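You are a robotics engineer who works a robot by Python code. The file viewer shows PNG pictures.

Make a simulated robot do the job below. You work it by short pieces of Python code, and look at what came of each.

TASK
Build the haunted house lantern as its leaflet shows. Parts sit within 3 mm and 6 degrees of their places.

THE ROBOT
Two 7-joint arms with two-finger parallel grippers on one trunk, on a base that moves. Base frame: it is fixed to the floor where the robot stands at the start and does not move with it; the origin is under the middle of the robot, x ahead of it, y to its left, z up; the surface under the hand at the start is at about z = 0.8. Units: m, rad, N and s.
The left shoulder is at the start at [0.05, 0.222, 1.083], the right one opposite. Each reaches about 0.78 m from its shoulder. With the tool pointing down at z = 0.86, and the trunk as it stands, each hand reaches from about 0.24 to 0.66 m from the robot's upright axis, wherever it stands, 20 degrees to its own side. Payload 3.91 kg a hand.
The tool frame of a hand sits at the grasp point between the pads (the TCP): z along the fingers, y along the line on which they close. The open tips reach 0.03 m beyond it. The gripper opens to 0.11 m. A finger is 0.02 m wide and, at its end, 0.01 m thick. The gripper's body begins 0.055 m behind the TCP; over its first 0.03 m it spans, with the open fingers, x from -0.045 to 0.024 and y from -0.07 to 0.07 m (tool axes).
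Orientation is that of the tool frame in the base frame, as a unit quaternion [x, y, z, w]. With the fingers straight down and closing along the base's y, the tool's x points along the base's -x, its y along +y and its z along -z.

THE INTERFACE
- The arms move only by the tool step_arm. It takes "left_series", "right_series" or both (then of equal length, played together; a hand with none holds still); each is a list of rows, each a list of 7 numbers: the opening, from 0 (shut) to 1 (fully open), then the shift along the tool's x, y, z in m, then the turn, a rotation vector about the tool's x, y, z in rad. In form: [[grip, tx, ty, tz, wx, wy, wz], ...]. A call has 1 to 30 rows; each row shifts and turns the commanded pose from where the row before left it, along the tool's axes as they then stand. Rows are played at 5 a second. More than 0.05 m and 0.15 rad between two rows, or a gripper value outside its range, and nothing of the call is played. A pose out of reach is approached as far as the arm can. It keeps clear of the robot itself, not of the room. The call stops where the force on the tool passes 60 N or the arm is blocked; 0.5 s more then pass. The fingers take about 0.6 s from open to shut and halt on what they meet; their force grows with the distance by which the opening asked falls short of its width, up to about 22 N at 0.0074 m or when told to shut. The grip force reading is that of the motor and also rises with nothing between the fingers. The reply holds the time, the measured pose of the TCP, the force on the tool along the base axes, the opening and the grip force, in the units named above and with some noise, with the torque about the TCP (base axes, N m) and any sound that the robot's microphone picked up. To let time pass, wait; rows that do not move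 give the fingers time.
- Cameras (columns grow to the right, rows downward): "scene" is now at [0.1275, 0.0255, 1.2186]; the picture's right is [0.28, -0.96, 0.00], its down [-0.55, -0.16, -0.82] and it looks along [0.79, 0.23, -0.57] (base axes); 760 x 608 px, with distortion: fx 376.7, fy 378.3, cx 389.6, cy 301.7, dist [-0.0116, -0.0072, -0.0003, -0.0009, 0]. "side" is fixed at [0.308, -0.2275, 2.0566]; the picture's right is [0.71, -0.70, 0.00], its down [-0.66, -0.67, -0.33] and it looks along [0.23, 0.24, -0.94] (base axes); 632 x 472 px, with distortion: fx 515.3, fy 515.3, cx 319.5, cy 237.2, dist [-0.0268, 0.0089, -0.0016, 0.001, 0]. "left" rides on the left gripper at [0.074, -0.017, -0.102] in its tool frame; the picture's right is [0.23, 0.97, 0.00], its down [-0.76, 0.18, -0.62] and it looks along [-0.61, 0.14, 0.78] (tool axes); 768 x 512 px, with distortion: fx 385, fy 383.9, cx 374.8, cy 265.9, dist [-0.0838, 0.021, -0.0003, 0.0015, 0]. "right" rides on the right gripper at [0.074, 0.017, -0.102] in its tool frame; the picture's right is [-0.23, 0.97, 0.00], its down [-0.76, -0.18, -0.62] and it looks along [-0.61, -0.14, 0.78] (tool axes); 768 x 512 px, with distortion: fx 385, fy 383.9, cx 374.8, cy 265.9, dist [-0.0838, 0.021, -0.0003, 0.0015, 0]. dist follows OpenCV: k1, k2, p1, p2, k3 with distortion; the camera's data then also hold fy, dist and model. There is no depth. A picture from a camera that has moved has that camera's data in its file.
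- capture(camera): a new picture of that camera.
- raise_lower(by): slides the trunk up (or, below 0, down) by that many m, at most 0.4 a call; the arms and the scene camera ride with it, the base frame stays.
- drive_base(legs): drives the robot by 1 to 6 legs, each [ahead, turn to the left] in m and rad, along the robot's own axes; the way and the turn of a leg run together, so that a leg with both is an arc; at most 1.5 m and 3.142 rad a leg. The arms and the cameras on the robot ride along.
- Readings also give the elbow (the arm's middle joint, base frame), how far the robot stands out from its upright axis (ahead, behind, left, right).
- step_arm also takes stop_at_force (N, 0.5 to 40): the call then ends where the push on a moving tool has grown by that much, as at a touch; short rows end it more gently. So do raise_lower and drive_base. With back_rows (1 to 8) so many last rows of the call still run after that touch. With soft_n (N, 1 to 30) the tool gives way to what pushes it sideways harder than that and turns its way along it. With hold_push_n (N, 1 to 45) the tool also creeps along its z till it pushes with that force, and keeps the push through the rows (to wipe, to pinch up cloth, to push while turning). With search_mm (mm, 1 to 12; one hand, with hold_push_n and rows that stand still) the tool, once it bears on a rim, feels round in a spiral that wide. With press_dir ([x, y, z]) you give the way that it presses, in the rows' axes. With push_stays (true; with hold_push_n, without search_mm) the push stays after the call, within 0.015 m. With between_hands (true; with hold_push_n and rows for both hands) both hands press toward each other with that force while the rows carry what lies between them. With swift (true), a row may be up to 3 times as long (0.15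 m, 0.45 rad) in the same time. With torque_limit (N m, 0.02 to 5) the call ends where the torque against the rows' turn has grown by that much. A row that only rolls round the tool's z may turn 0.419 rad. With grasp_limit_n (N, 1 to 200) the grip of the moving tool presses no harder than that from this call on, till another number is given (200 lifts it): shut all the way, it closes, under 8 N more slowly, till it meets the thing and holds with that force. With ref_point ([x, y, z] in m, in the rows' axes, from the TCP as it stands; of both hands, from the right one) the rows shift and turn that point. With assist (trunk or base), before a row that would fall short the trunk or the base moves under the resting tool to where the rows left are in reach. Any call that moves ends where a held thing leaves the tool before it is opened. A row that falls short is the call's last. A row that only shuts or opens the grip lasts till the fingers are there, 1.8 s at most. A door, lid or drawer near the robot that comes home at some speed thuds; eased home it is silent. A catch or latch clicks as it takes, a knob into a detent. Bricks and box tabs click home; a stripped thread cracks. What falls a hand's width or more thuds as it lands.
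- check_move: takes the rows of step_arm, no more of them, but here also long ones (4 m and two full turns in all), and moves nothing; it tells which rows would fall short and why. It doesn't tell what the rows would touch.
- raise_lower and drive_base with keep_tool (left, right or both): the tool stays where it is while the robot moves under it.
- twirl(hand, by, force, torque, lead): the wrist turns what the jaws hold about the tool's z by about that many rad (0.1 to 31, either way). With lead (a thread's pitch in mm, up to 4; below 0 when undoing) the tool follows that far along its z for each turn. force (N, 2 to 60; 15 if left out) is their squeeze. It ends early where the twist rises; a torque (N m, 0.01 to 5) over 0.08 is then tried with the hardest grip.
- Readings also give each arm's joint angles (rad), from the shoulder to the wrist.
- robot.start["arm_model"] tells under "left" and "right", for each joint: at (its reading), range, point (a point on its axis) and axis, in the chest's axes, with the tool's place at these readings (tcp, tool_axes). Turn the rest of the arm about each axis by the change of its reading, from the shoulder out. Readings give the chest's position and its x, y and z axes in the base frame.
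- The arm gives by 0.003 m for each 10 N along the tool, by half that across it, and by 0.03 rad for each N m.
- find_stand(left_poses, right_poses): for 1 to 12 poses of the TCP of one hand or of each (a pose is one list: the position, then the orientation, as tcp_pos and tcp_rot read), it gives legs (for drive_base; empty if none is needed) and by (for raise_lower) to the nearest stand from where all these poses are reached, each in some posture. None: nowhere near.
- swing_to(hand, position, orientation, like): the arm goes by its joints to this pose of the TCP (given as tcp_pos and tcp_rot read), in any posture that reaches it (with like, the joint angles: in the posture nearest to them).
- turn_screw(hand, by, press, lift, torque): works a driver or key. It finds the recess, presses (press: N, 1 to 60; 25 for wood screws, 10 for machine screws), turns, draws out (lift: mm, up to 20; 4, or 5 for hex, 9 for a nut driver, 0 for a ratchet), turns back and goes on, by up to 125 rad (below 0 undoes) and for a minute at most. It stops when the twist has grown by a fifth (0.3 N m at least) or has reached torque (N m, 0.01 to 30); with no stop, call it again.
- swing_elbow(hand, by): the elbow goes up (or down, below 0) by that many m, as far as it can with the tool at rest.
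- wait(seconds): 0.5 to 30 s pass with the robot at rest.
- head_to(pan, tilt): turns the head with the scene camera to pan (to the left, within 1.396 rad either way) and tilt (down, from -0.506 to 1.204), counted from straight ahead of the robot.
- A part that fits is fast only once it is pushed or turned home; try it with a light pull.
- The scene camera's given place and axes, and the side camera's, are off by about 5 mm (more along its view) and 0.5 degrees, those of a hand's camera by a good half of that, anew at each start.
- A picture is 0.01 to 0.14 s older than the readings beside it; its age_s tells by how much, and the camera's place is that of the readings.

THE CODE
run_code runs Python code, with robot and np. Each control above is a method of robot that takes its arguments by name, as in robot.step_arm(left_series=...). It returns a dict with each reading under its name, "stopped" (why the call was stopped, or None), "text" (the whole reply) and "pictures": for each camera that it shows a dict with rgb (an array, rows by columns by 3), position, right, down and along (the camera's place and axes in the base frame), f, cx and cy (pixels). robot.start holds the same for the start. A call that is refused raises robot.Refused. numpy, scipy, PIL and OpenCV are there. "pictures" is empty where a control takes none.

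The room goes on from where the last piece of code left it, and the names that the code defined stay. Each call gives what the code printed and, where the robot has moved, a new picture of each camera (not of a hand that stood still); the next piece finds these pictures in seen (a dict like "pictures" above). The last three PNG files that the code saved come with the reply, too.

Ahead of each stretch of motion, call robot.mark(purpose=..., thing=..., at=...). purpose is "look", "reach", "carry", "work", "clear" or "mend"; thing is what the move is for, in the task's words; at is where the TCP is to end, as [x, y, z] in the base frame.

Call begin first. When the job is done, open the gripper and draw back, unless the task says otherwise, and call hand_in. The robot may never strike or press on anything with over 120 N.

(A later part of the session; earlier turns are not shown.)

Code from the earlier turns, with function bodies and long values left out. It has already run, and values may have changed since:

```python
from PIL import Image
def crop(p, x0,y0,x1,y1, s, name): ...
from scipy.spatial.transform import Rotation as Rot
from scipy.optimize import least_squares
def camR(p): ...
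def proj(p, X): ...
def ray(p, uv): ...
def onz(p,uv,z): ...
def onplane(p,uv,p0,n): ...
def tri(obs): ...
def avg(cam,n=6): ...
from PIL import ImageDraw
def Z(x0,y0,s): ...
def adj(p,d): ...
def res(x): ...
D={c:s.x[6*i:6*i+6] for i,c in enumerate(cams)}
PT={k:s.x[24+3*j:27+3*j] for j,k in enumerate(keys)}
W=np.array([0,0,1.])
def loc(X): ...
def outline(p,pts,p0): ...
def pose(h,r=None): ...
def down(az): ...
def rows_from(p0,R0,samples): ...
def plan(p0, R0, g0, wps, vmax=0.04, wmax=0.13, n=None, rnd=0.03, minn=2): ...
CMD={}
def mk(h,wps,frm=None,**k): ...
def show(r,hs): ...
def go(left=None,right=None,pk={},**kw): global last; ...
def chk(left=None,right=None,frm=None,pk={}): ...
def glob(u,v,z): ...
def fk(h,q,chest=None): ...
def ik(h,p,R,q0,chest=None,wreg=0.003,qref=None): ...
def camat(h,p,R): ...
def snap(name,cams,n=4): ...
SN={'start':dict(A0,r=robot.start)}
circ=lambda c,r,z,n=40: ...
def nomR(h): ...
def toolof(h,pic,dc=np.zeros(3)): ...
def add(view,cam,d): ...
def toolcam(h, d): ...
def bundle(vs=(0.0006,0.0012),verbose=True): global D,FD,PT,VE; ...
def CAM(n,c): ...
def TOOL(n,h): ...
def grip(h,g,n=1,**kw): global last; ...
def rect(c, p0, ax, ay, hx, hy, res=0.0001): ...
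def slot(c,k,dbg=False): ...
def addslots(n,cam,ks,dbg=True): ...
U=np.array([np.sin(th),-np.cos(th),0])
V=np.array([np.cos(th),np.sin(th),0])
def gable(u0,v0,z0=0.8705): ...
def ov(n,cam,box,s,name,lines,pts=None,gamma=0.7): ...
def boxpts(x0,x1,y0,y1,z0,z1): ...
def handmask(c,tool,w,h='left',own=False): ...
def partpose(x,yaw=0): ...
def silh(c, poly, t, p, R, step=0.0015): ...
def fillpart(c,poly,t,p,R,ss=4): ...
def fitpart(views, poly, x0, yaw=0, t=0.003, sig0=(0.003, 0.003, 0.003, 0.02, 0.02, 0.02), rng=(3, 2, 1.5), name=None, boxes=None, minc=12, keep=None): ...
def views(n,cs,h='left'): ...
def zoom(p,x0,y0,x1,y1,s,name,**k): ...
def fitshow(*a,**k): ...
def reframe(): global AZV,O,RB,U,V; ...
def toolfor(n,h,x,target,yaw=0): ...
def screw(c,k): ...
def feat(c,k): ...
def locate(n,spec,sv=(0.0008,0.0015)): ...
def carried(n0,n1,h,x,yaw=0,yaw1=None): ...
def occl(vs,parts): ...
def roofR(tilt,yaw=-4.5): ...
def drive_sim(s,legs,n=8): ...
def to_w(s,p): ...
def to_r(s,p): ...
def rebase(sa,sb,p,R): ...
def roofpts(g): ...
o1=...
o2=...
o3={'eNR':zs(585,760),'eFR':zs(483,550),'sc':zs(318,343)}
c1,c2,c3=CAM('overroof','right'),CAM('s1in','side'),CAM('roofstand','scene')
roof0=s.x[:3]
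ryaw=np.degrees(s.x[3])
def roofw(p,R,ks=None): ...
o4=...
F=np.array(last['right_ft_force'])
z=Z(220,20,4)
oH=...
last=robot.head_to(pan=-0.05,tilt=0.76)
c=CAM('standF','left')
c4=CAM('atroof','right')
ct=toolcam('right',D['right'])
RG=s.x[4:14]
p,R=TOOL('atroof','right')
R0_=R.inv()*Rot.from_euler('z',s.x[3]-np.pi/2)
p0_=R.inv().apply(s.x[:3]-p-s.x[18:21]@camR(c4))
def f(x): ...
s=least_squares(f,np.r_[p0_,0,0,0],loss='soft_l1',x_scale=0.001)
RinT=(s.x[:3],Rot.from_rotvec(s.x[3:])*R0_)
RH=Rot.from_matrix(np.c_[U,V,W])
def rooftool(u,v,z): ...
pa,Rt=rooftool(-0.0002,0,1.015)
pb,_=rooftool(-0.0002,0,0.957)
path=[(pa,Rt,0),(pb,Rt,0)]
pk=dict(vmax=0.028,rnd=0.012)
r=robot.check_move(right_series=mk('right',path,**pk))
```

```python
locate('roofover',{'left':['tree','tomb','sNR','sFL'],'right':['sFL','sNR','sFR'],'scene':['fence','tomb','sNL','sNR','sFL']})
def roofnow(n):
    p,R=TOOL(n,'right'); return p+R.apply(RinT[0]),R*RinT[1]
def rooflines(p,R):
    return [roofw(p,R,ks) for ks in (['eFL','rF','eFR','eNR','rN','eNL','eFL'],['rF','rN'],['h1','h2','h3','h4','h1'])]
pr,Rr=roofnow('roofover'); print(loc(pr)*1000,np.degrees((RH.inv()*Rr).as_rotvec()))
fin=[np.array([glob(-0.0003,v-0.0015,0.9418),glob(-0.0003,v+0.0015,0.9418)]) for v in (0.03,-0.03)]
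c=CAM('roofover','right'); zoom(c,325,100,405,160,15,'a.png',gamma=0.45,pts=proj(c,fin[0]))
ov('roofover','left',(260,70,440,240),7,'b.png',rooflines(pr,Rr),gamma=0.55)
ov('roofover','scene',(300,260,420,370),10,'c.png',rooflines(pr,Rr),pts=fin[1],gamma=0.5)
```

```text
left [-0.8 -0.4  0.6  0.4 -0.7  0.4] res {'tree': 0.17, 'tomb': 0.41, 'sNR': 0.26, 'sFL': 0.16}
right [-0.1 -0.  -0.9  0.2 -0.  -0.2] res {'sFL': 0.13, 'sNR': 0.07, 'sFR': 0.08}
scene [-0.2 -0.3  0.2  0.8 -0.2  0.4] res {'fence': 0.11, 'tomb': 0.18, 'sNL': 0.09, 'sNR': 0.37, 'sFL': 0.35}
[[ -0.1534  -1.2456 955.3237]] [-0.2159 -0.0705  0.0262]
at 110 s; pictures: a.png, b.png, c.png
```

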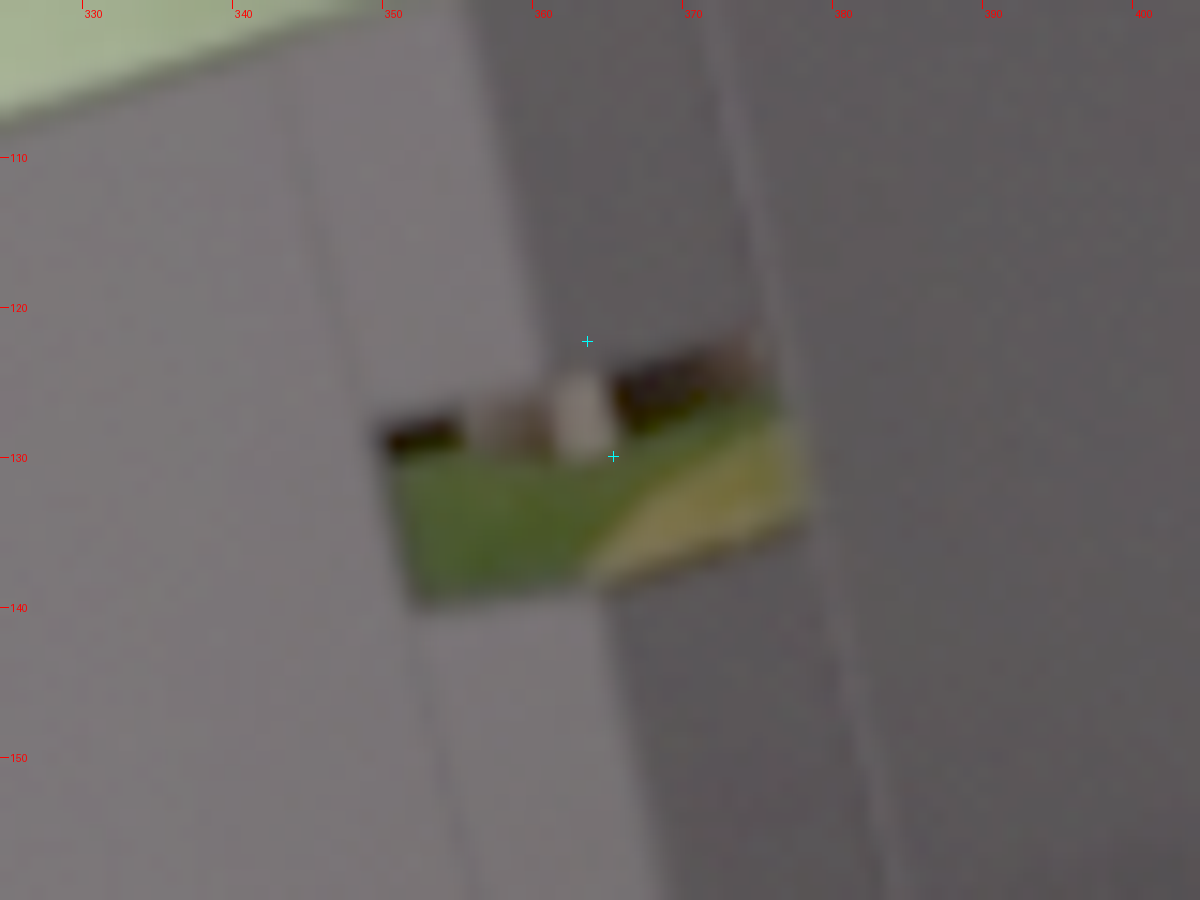

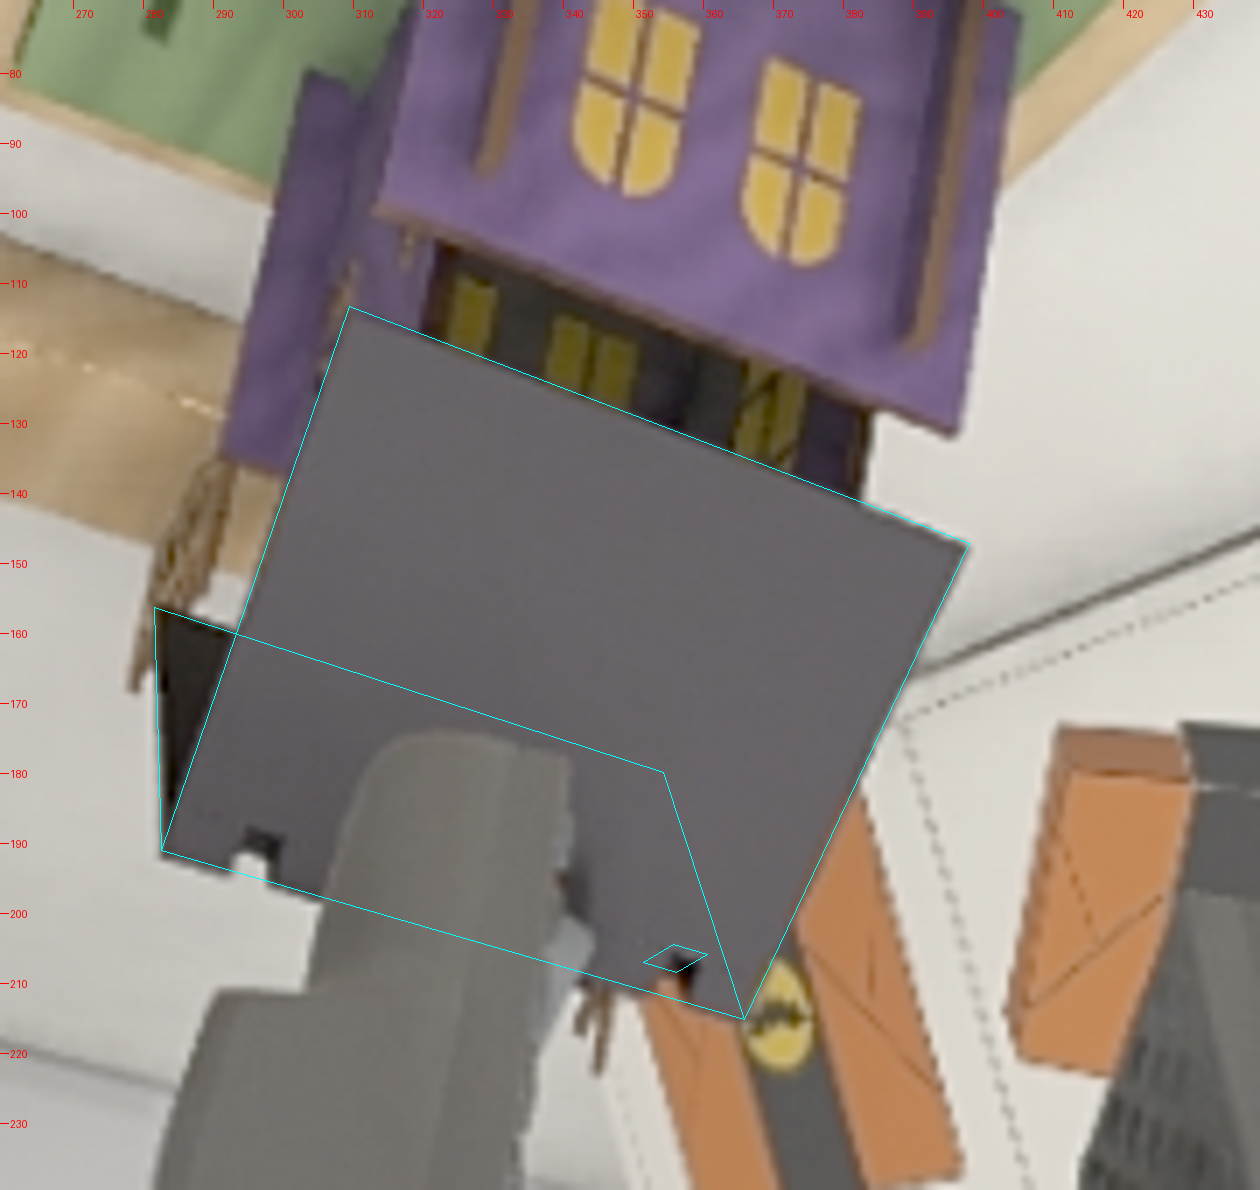

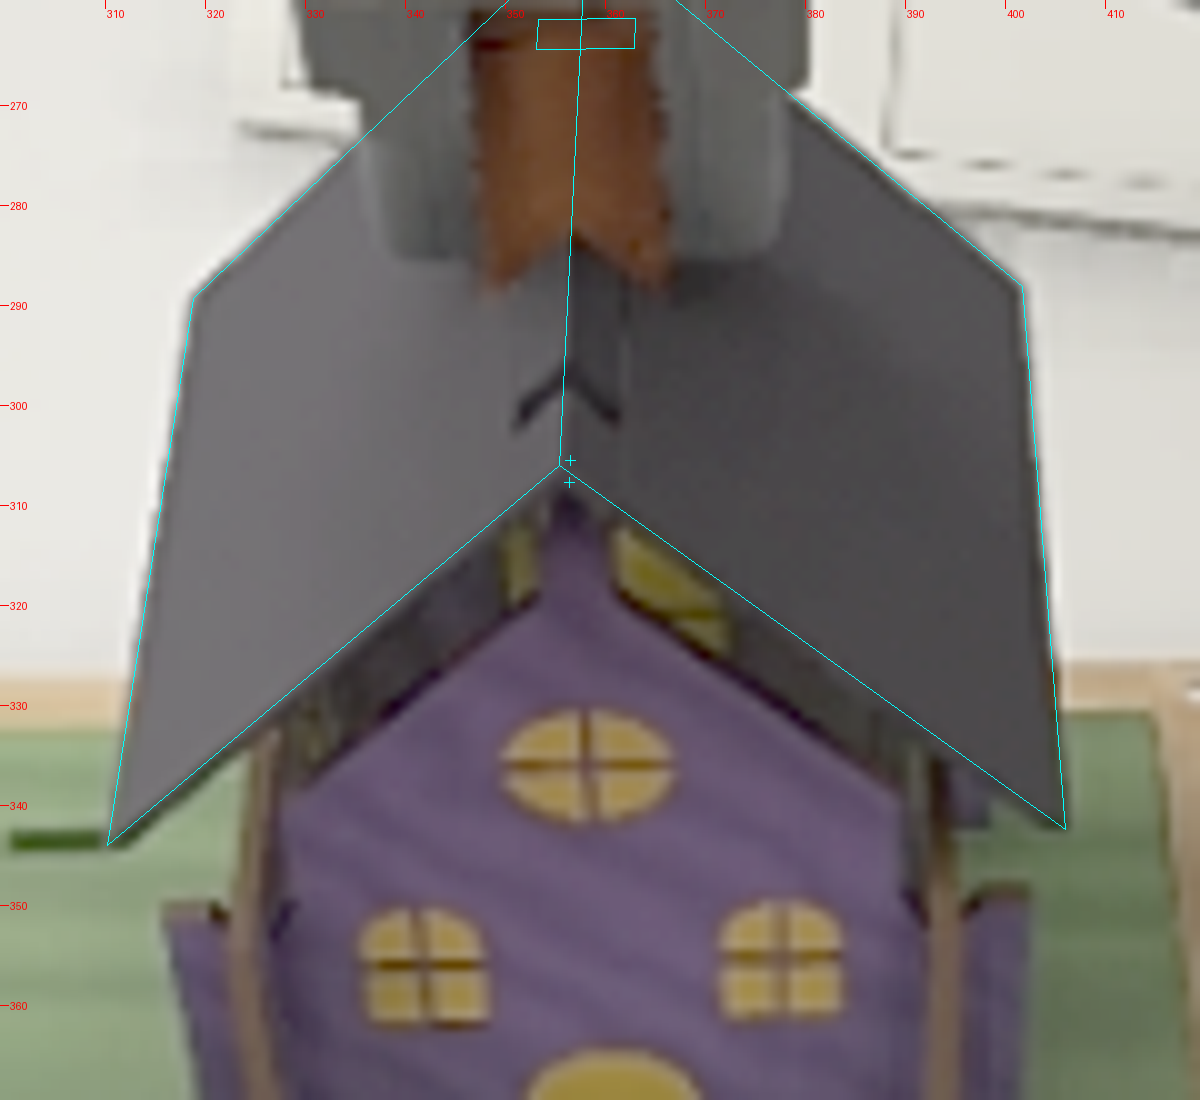

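```python
p,R=TOOL('roofover','right'); CMD['right']=(p,R)
t=p+V*0.0012-U*0.0003
go(right=[(t-W*0.0075,R,0)],pk=dict(vmax=0.003),stop_at_force=3)
S=snap('rooflow',['left','right','scene'],4)
locate('rooflow',{'left':['tree','tomb','sNR','sFL'],'right':['sFL','sNR','sFR'],'scene':['fence','tomb','sNL','sNR','sFL']})
pr,Rr=roofnow('rooflow'); print(loc(pr)*1000,np.degrees((RH.inv()*Rr).as_rotvec()))
c=CAM('rooflow','right'); zoom(c,325,100,405,160,15,'a.png',gamma=0.45,pts=proj(c,fin[0]))
zoom(c,360,250,430,310,15,'b.png',gamma=0.45,pts=proj(c,fin[1]))
```

```text
right pos [0.5025 0.0427 0.9748] loc [ -0.5  -6.2 974.8] az 21.06 z [ 0.2486  0.0946 -0.964 ] w 0.0178 gf 22.0 F [0.8, -0.2, 0.2]  T [-0.02, -0.01, -0.04] q [1.752, 0.236, -1.515, 1.784, -1.648, 1.632, 1.566]
t 111.5 stopped None chest [0.1255, -0.127, 1.0831] ["right joints allow a turn about the tool's z of: [1.396, -4.538]"]
left cam in tool [ 0.0737 -0.0164 -0.1018] [-0.6055  0.1414  0.7832] fk-reading [-0.0009 -0.0005 -0.0004]
right cam in tool [ 0.0728  0.0162 -0.1007] [-0.6061 -0.1398  0.783 ] fk-reading [-0.0003 -0.0003 -0.0003]
left [-0.8 -0.3  0.5  0.2 -0.7  0.1] res {'tree': 0.09, 'tomb': 0.49, 'sNR': 0.32, 'sFL': 0.21}
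right [ 0.2 -0.5 -2.2  0.9 -0.2  1. ] res {'sFL': 0.18, 'sNR': 0.08, 'sFR': 0.21}
scene [-0.2 -0.4  0.2  0.8 -0.   0.4] res {'fence': 0.05, 'tomb': 0.16, 'sNL': 0.06, 'sNR': 0.38, 'sFL': 0.35}
[[ -0.6598   0.0289 948.0969]] [-0.3004 -0.1118  0.0396]
at 112 s; pictures: scene, right, side, a.png, b.png
```

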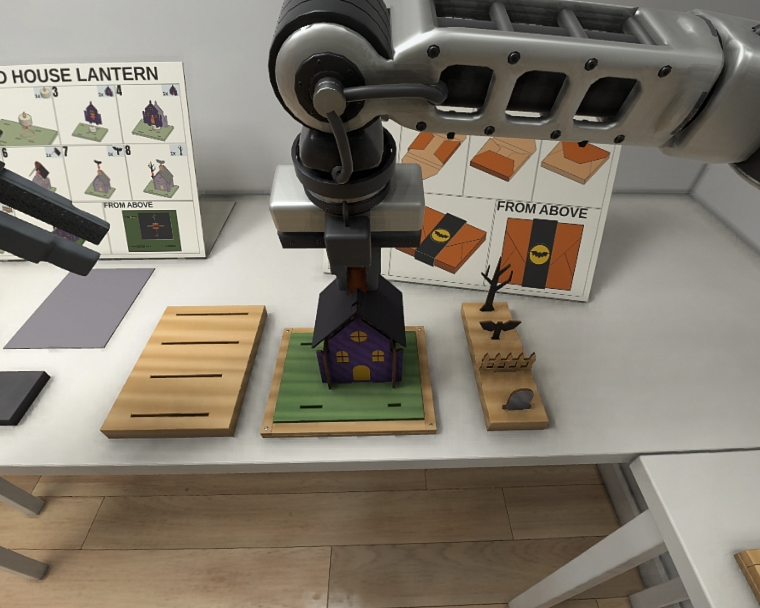

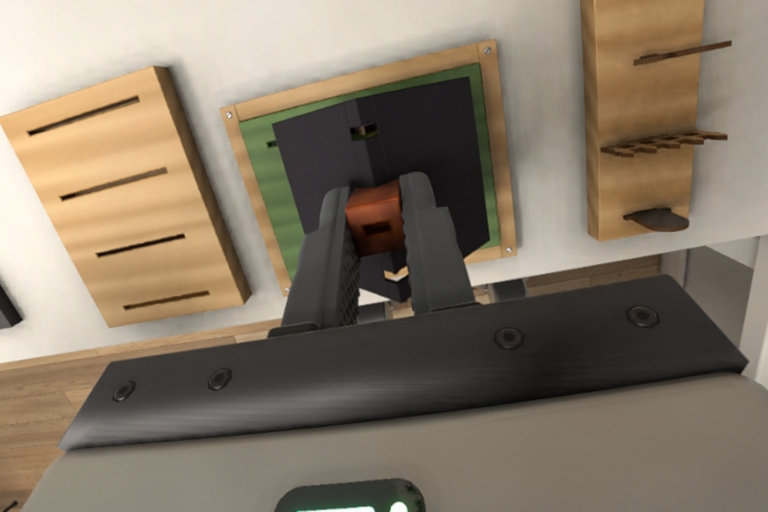

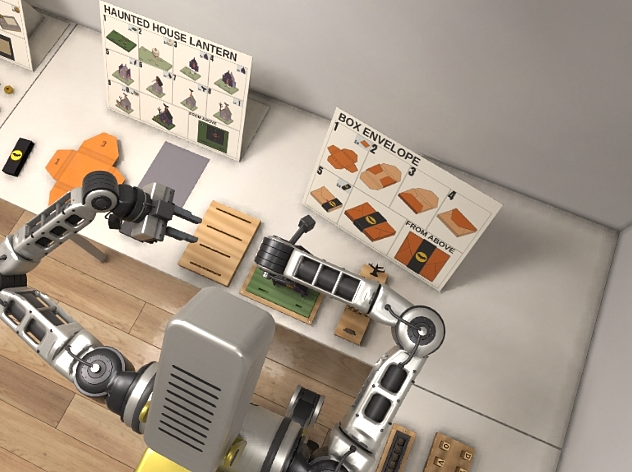

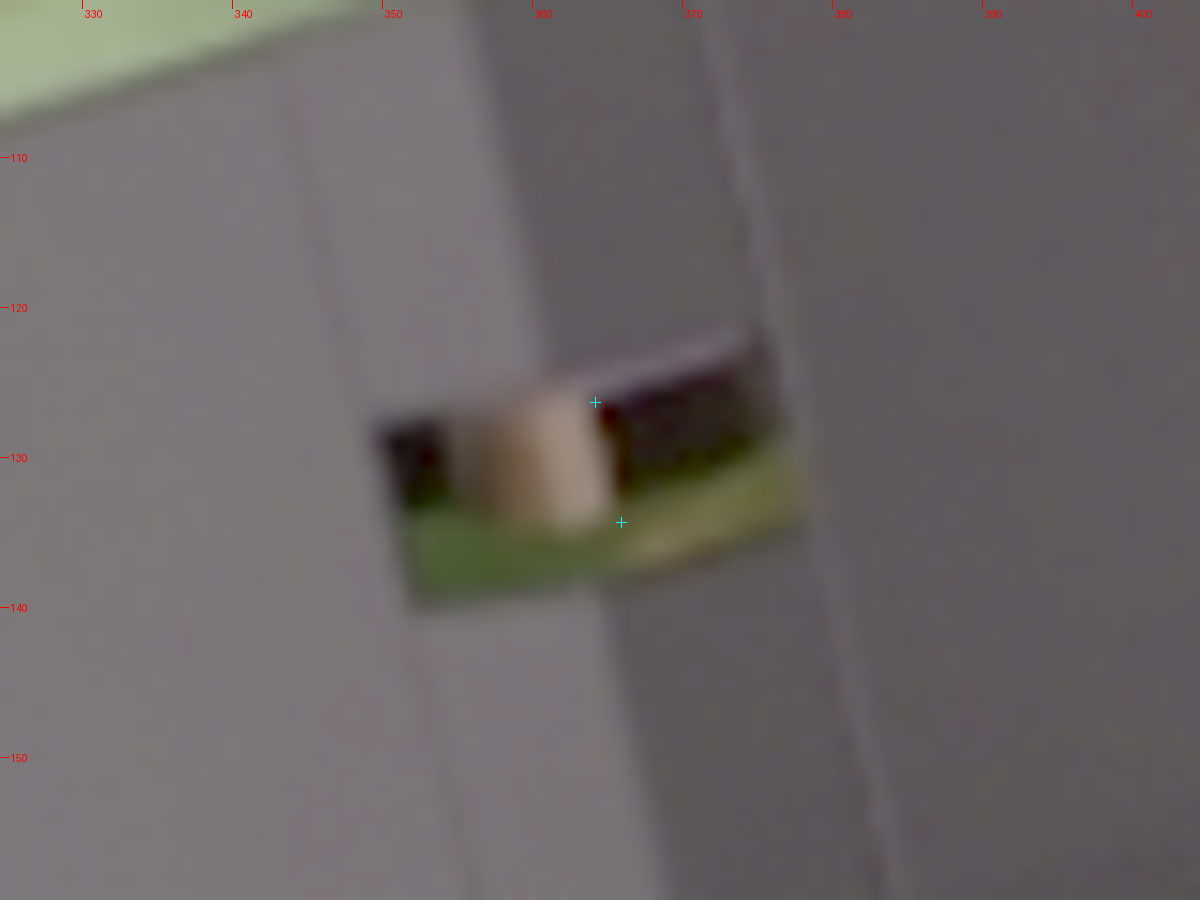

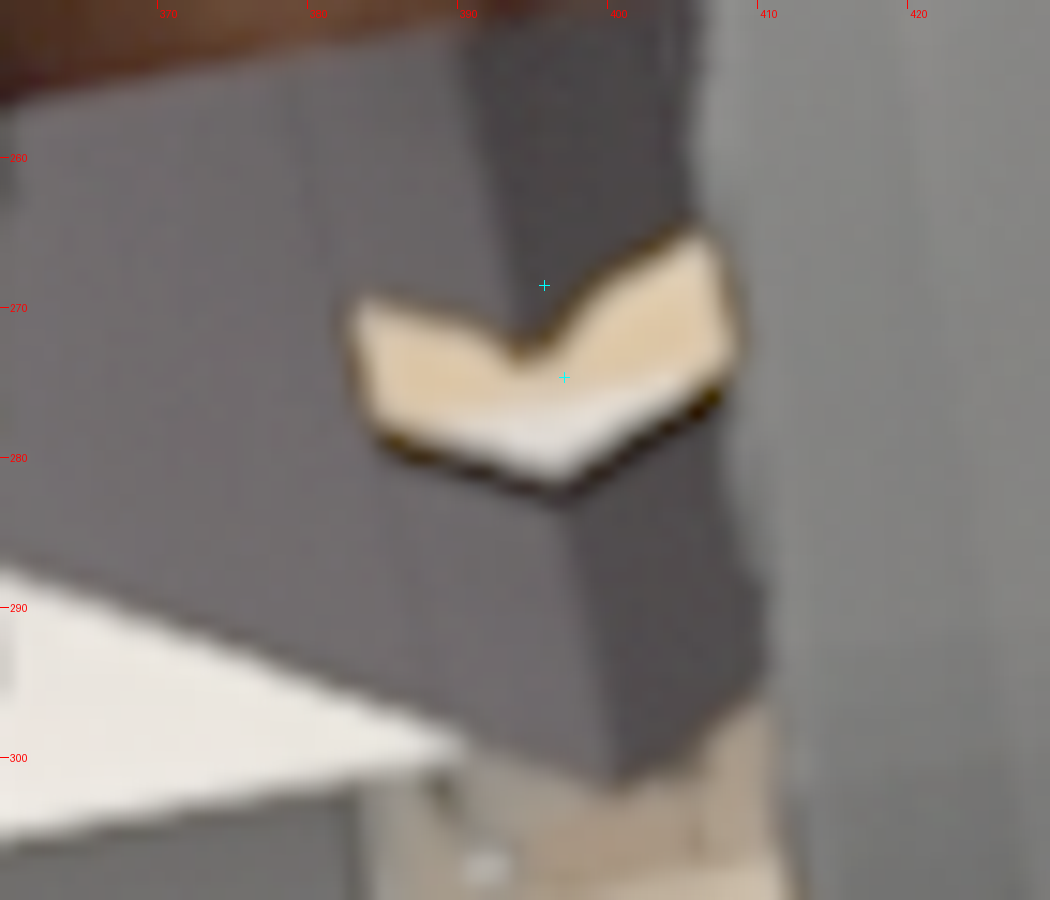

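```python
p,R=TOOL('rooflow','right'); CMD['right']=(p,R)
go(right=[(p-W*0.021,R,0)],pk=dict(vmax=0.0025),stop_at_force=5)
S=snap('roofon',['left','right','scene'],4)
locate('roofon',{'left':['tree','tomb','sNR','sFL'],'right':['sFL','sNR','sFR'],'scene':['fence','tomb','sNL','sNR','sFL']})
pr,Rr=roofnow('roofon'); print(loc(pr)*1000,np.degrees((RH.inv()*Rr).as_rotvec()))
ov('roofon','left',(260,70,440,240),6,'b.png',rooflines(pr,Rr)[:1],gamma=0.55)
zoom(CAM('roofon','scene'),300,270,420,400,9,'c.png',gamma=0.5)
```

```text
right pos [0.504  0.0427 0.958 ] loc [ -0.   -4.8 958. ] az 21.06 z [ 0.2486  0.0946 -0.964 ] w 0.0178 gf 22.1 F [0.1, 0.0, 1.2]  T [-0.01, -0.01, 0.04] q [1.724, 0.236, -1.539, 1.796, -1.681, 1.607, 1.576]
t 114.1 stopped stopped in row 10 (right hand): the force on the tool changed by as much as was asked; the commanded pose now lies on the row's line, as far along as the tool got chest [0.1255, -0.1271, 1.0831] ["right joints allow a turn about the tool's z of: [1.396, -4.538]", "stopped in row 10 (right hand): the force on the tool changed by as much as was asked; the commanded pose now lies on the row's line, as far along as the tool got"]
left cam in tool [ 0.0738 -0.0164 -0.1017] [-0.6054  0.1414  0.7833] fk-reading [-0.0008 -0.0006 -0.0004]
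right cam in tool [ 0.0728  0.0172 -0.1025] [-0.6064 -0.1405  0.7827] fk-reading [-0.0023  0.0005 -0.    ]
left [-0.9 -0.3  0.6  0.3 -0.7  0.2] res {'tree': 0.15, 'tomb': 0.57, 'sNR': 0.2, 'sFL': 0.11}
right [-0.7 -0.7 -0.4  0.7 -0.6 -0.3] res {'sFL': 0.1, 'sNR': 0.05, 'sFR': 0.05}
scene [-0.2 -0.4  0.2  0.9 -0.   0.4] res {'fence': 0.08, 'tomb': 0.16, 'sNL': 0.06, 'sNR': 0.39, 'sFL': 0.36}
[[ -0.3463   0.5617 931.4056]] [-0.3297 -0.0439  0.0202]
at 114 s; pictures: scene, right, side, b.png, c.png
```

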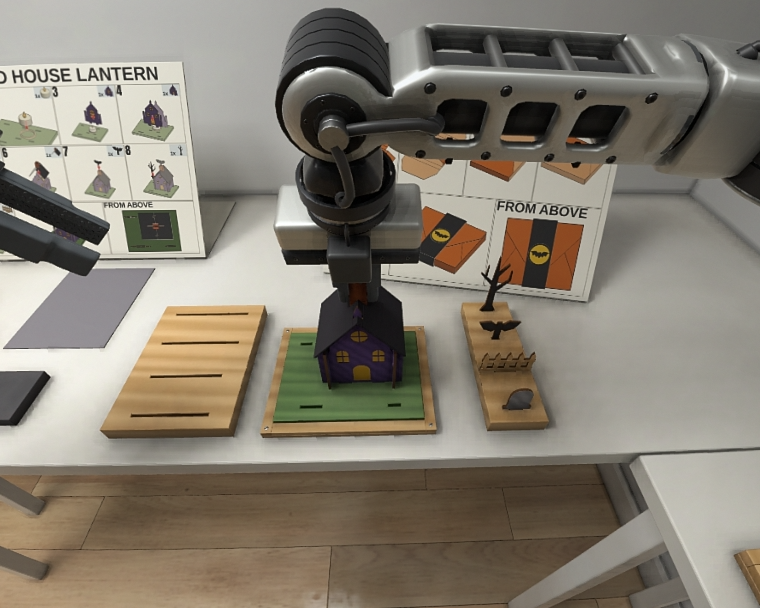

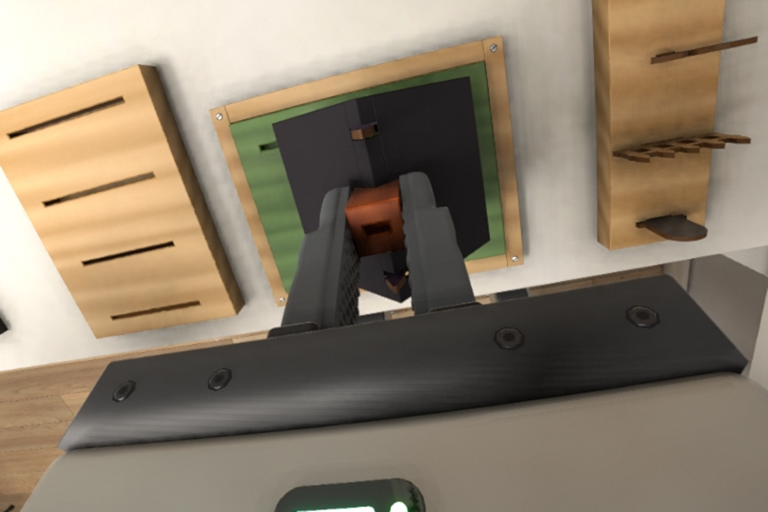

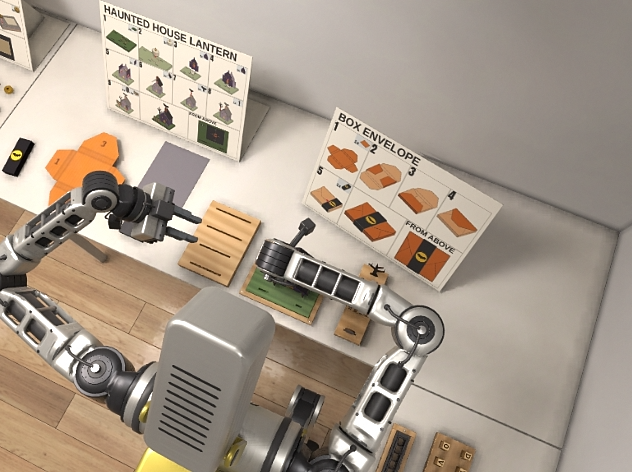

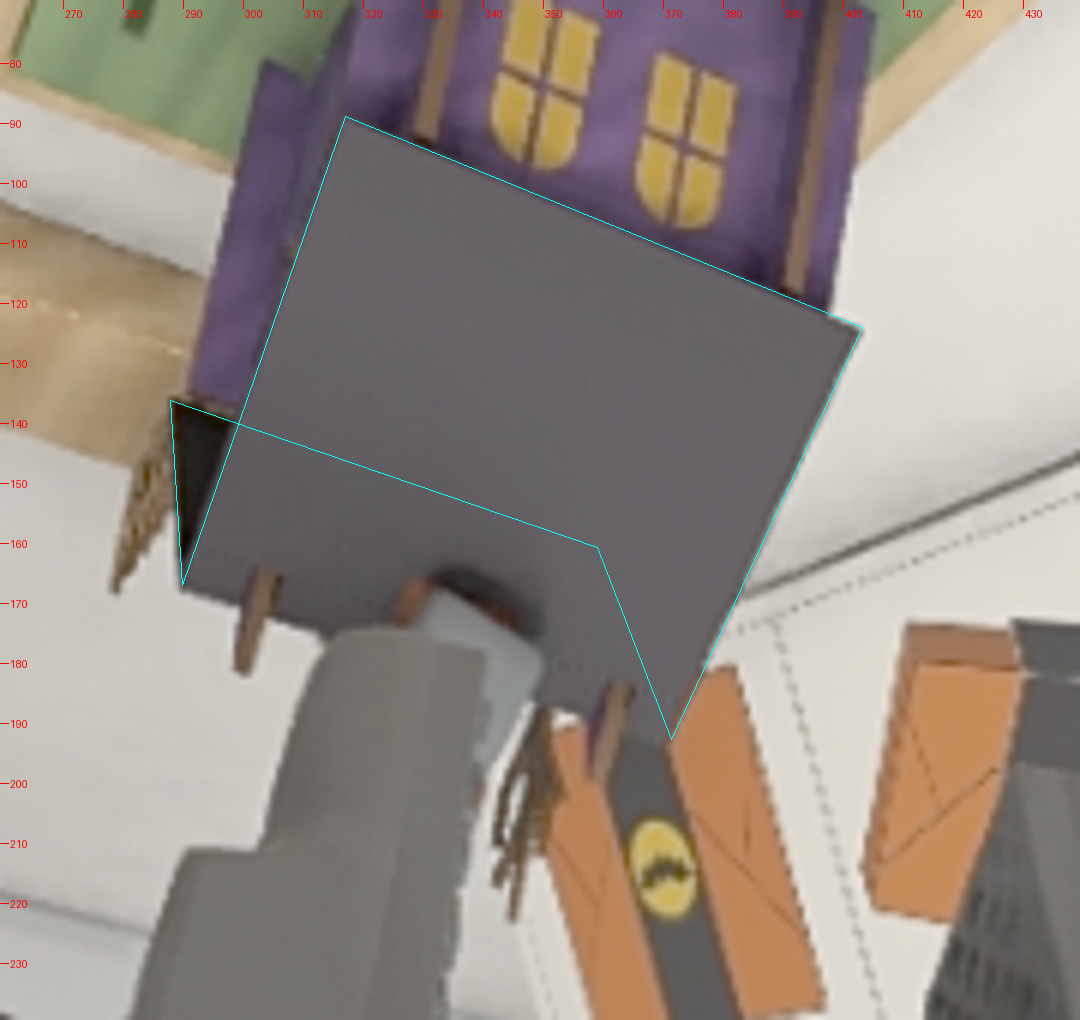

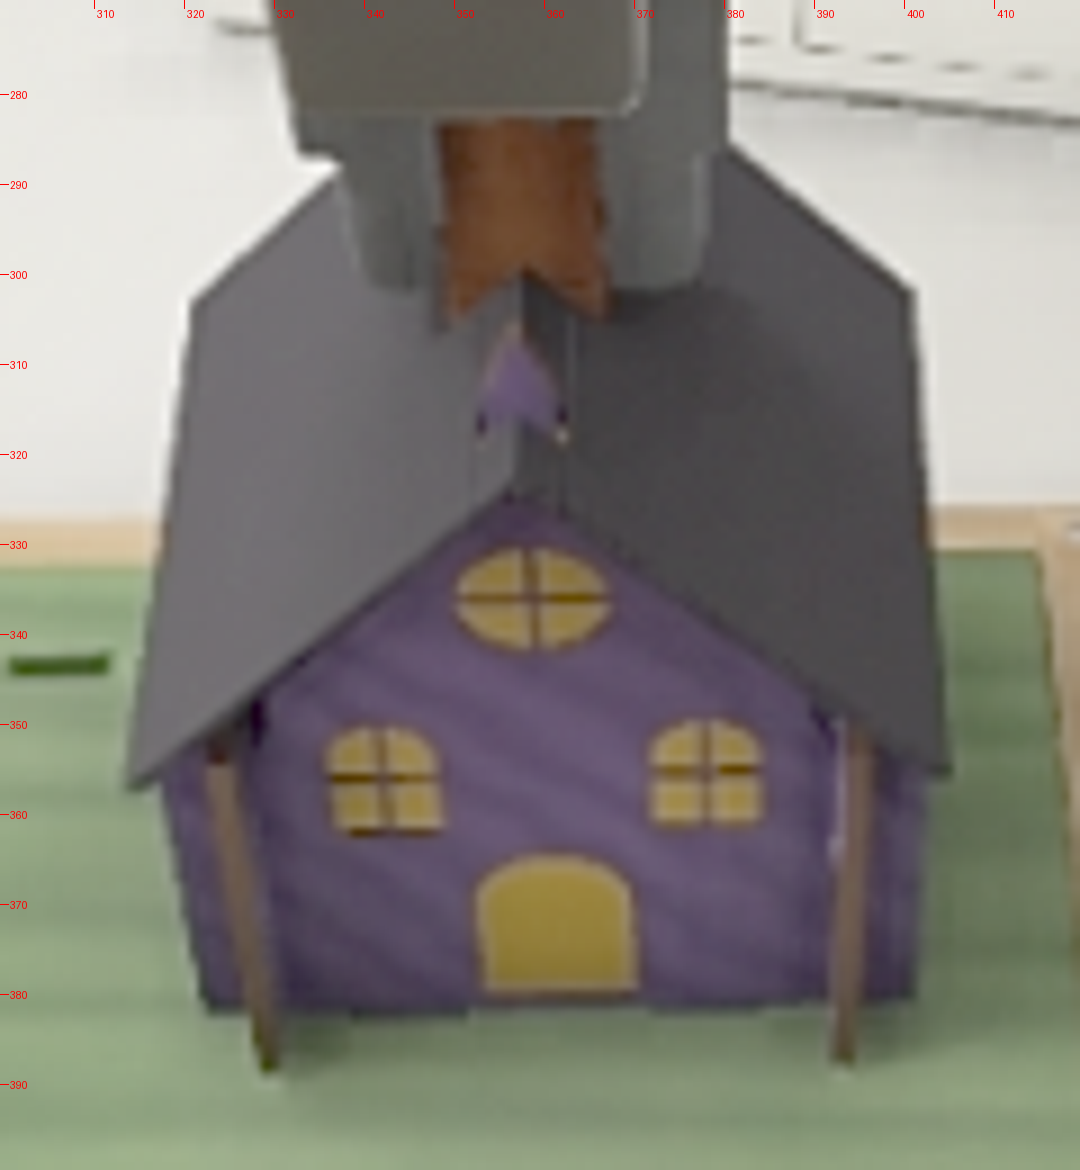

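```python
def faceview(c,u0,v0,z0,hx,hz,name,res=0.0001,gamma=0.6,poly=None):
    im,xs,ys=rect(c,glob(u0,v0,z0),U,-W,hx,hz,res); im=Image.fromarray((255*(im/255.)**gamma).astype(np.uint8)); d=ImageDraw.Draw(im)
    for u in range(int(np.ceil((u0-hx)*200))*5,int((u0+hx)*1000)+1,5):
        a=(u/1000-u0+hx)/res; d.line([(a,0),(a,8)],fill=(255,0,0)); d.text((a+2,8),str(u),fill=(255,0,0))
    for zz in range(int(np.ceil((z0-hz)*200))*5,int((z0+hz)*1000)+1,5):
        a=(z0+hz-zz/1000)/res; d.line([(0,a),(8,a)],fill=(255,0,0)); d.text((10,a-5),str(zz),fill=(255,0,0))
    if name: im.save(name)
    return im
def hcat(ims,name):
    o=Image.new('RGB',(sum(i.width for i in ims),max(i.height for i in ims))); x=0
    for i in ims: o.paste(i,(x,0)); x+=i.width
    o.save(name)
cS=CAM('standF','scene'); cL=CAM('s1mouth','left'); cL2=CAM('s1in','left')
hcat([faceview(cS,0.177,0.082,0.865,0.035,0.055,None),faceview(cL,0.177,0.082,0.865,0.035,0.055,None)],'a.png')
hcat([faceview(cS,0.177,0.030,0.835,0.035,0.025,None),faceview(cL,0.177,0.030,0.835,0.035,0.025,None)],'b.png')
hcat([faceview(cS,0.177,-0.022,0.835,0.035,0.025,None),faceview(cS,0.177,-0.074,0.835,0.035,0.025,None)],'c.png')
```

```text
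at 114 s; pictures: a.png, b.png, c.png
```

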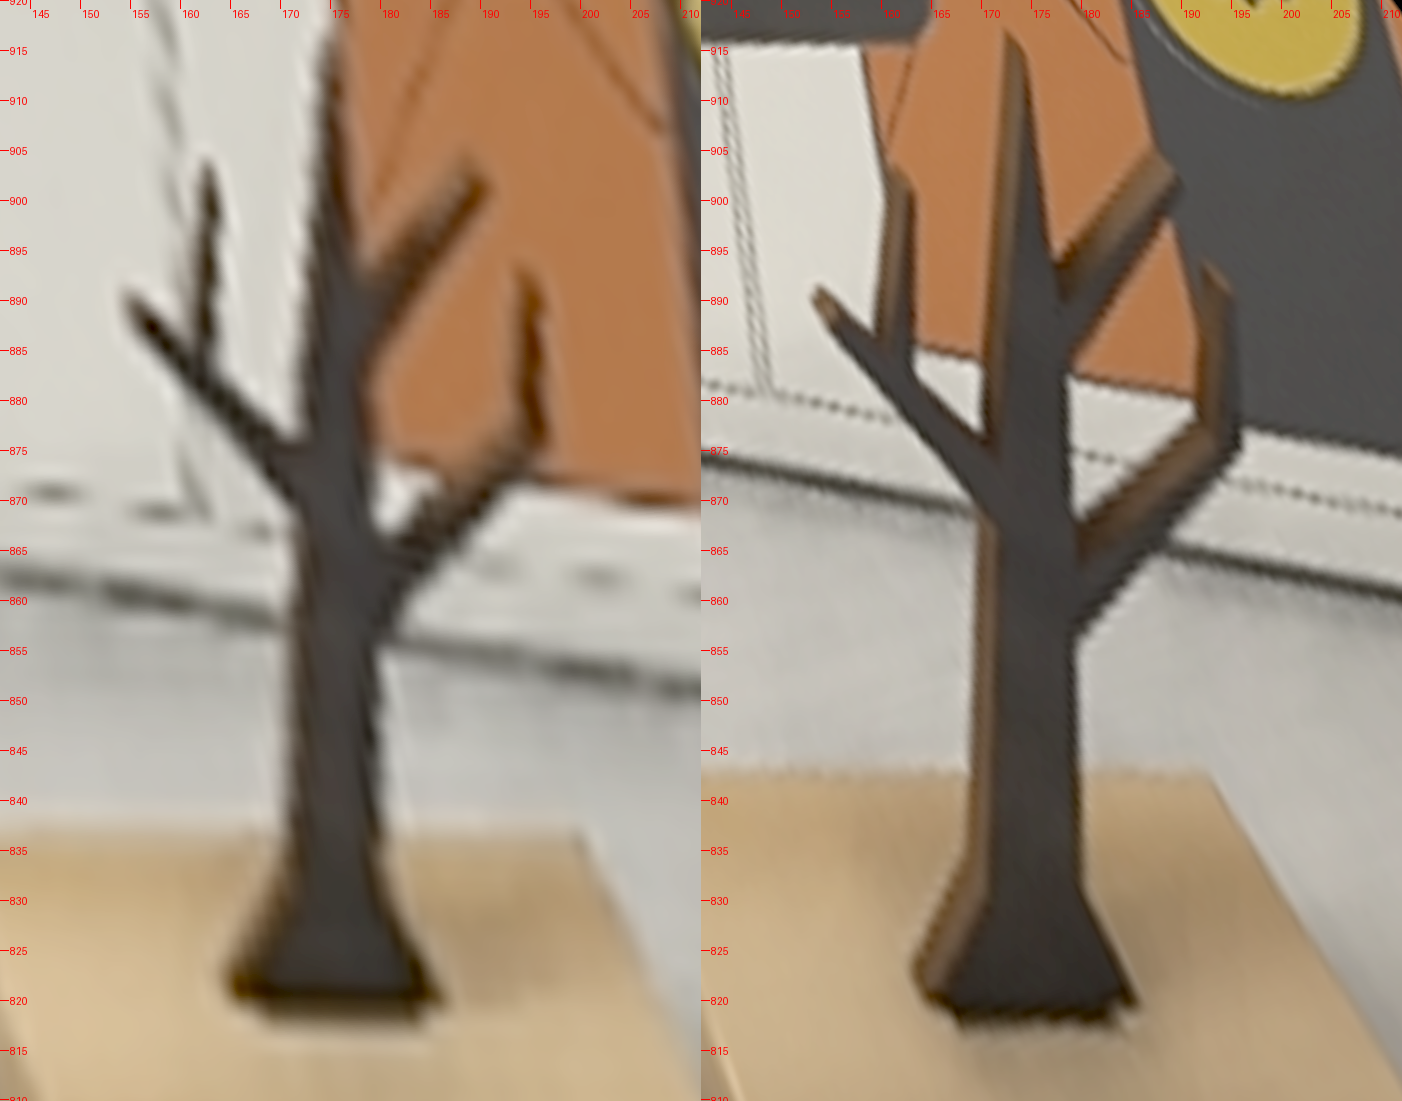

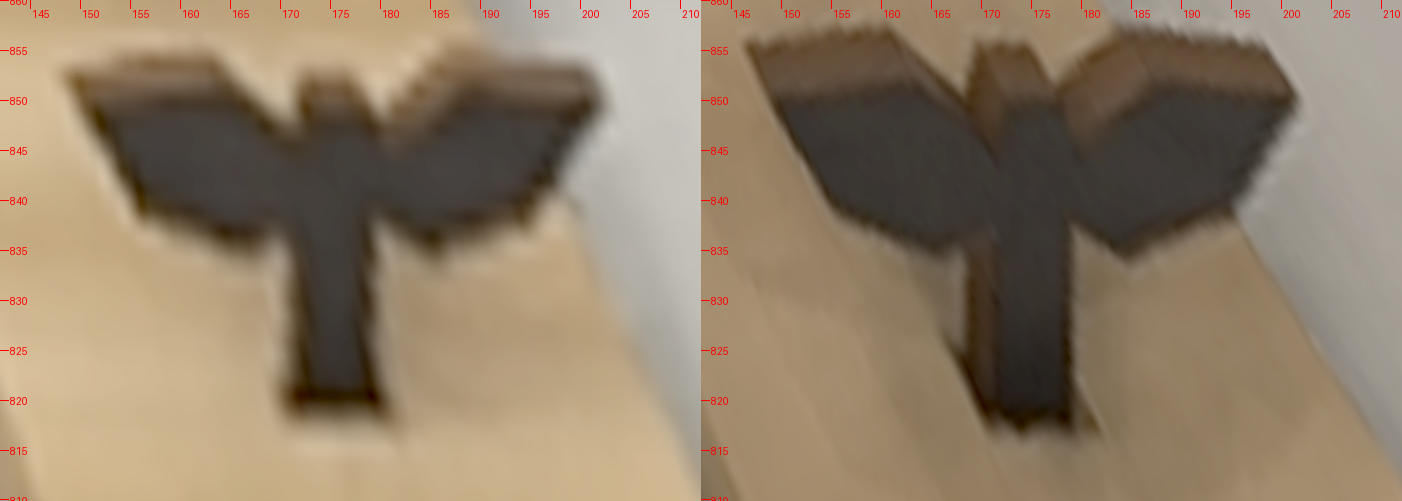

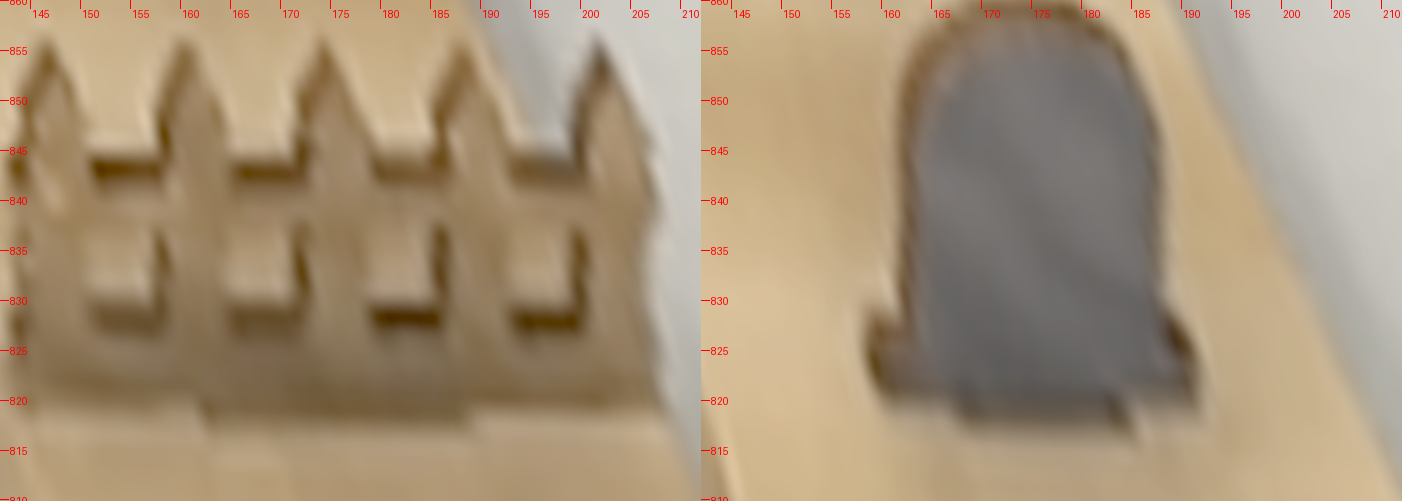

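```python
ctl=toolcam('left',D['left']); ctl['rgb']=SN['s1over']['left']['rgb']
im,xs,ys=rect(ctl,[0.0105,0,-0.005],np.array([0,1.,0]),np.array([0,0,1.]),0.035,0.045,0.0001)
im=Image.fromarray((255*(im/255.)**0.55).astype(np.uint8)); d=ImageDraw.Draw(im)
for y in range(-30,31,5): d.line([(350+y*10,0),(350+y*10,900)],fill=(255,0,0) if y else (0,255,255)); d.text((352+y*10,5),str(y),fill=(255,255,0))
for zz in range(-40,41,10): d.text((5,450+(zz+5)*10),str(zz),fill=(255,255,0))
p,R=TOOL('roofon','right'); c=CAM('roofon','scene')
im2,xs,ys=rect(c,p+R.apply([-0.0105,0,-0.02]),-R.apply([0,-1.,0]),R.apply([0,0,1.]),0.04,0.055,0.0001)
im2=Image.fromarray((255*(im2/255.)**0.55).astype(np.uint8)); d=ImageDraw.Draw(im2)
for y in range(-35,36,5): d.line([(400+y*10,0),(400+y*10,1100)],fill=(255,0,0) if y else (0,255,255)); d.text((402+y*10,5),str(y),fill=(255,255,0))
for zz in range(-70,31,10): d.text((5,550+(zz+20)*10),str(zz),fill=(255,255,0))
hcat([im,im2],'a.png')
c=CAM('s1mouth','right'); p,R=TOOL('s1in','left'); c=CAM('s1in','right')
B=[p+R.apply(boxpts(-0.024,0.024,-0.07,0.07,-0.055,-0.055)[[0,2,6,4,0]]),p+R.apply(boxpts(-0.045,-0.024,-0.017,0.017,-0.055,-0.055)[[0,2,6,4,0]])]
zoom(c,440,0,768,260,4.5,'b.png',step=20,gamma=0.6,lines=[proj(c,b) for b in B])
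```

```text
at 114 s; pictures: a.png, b.png
```

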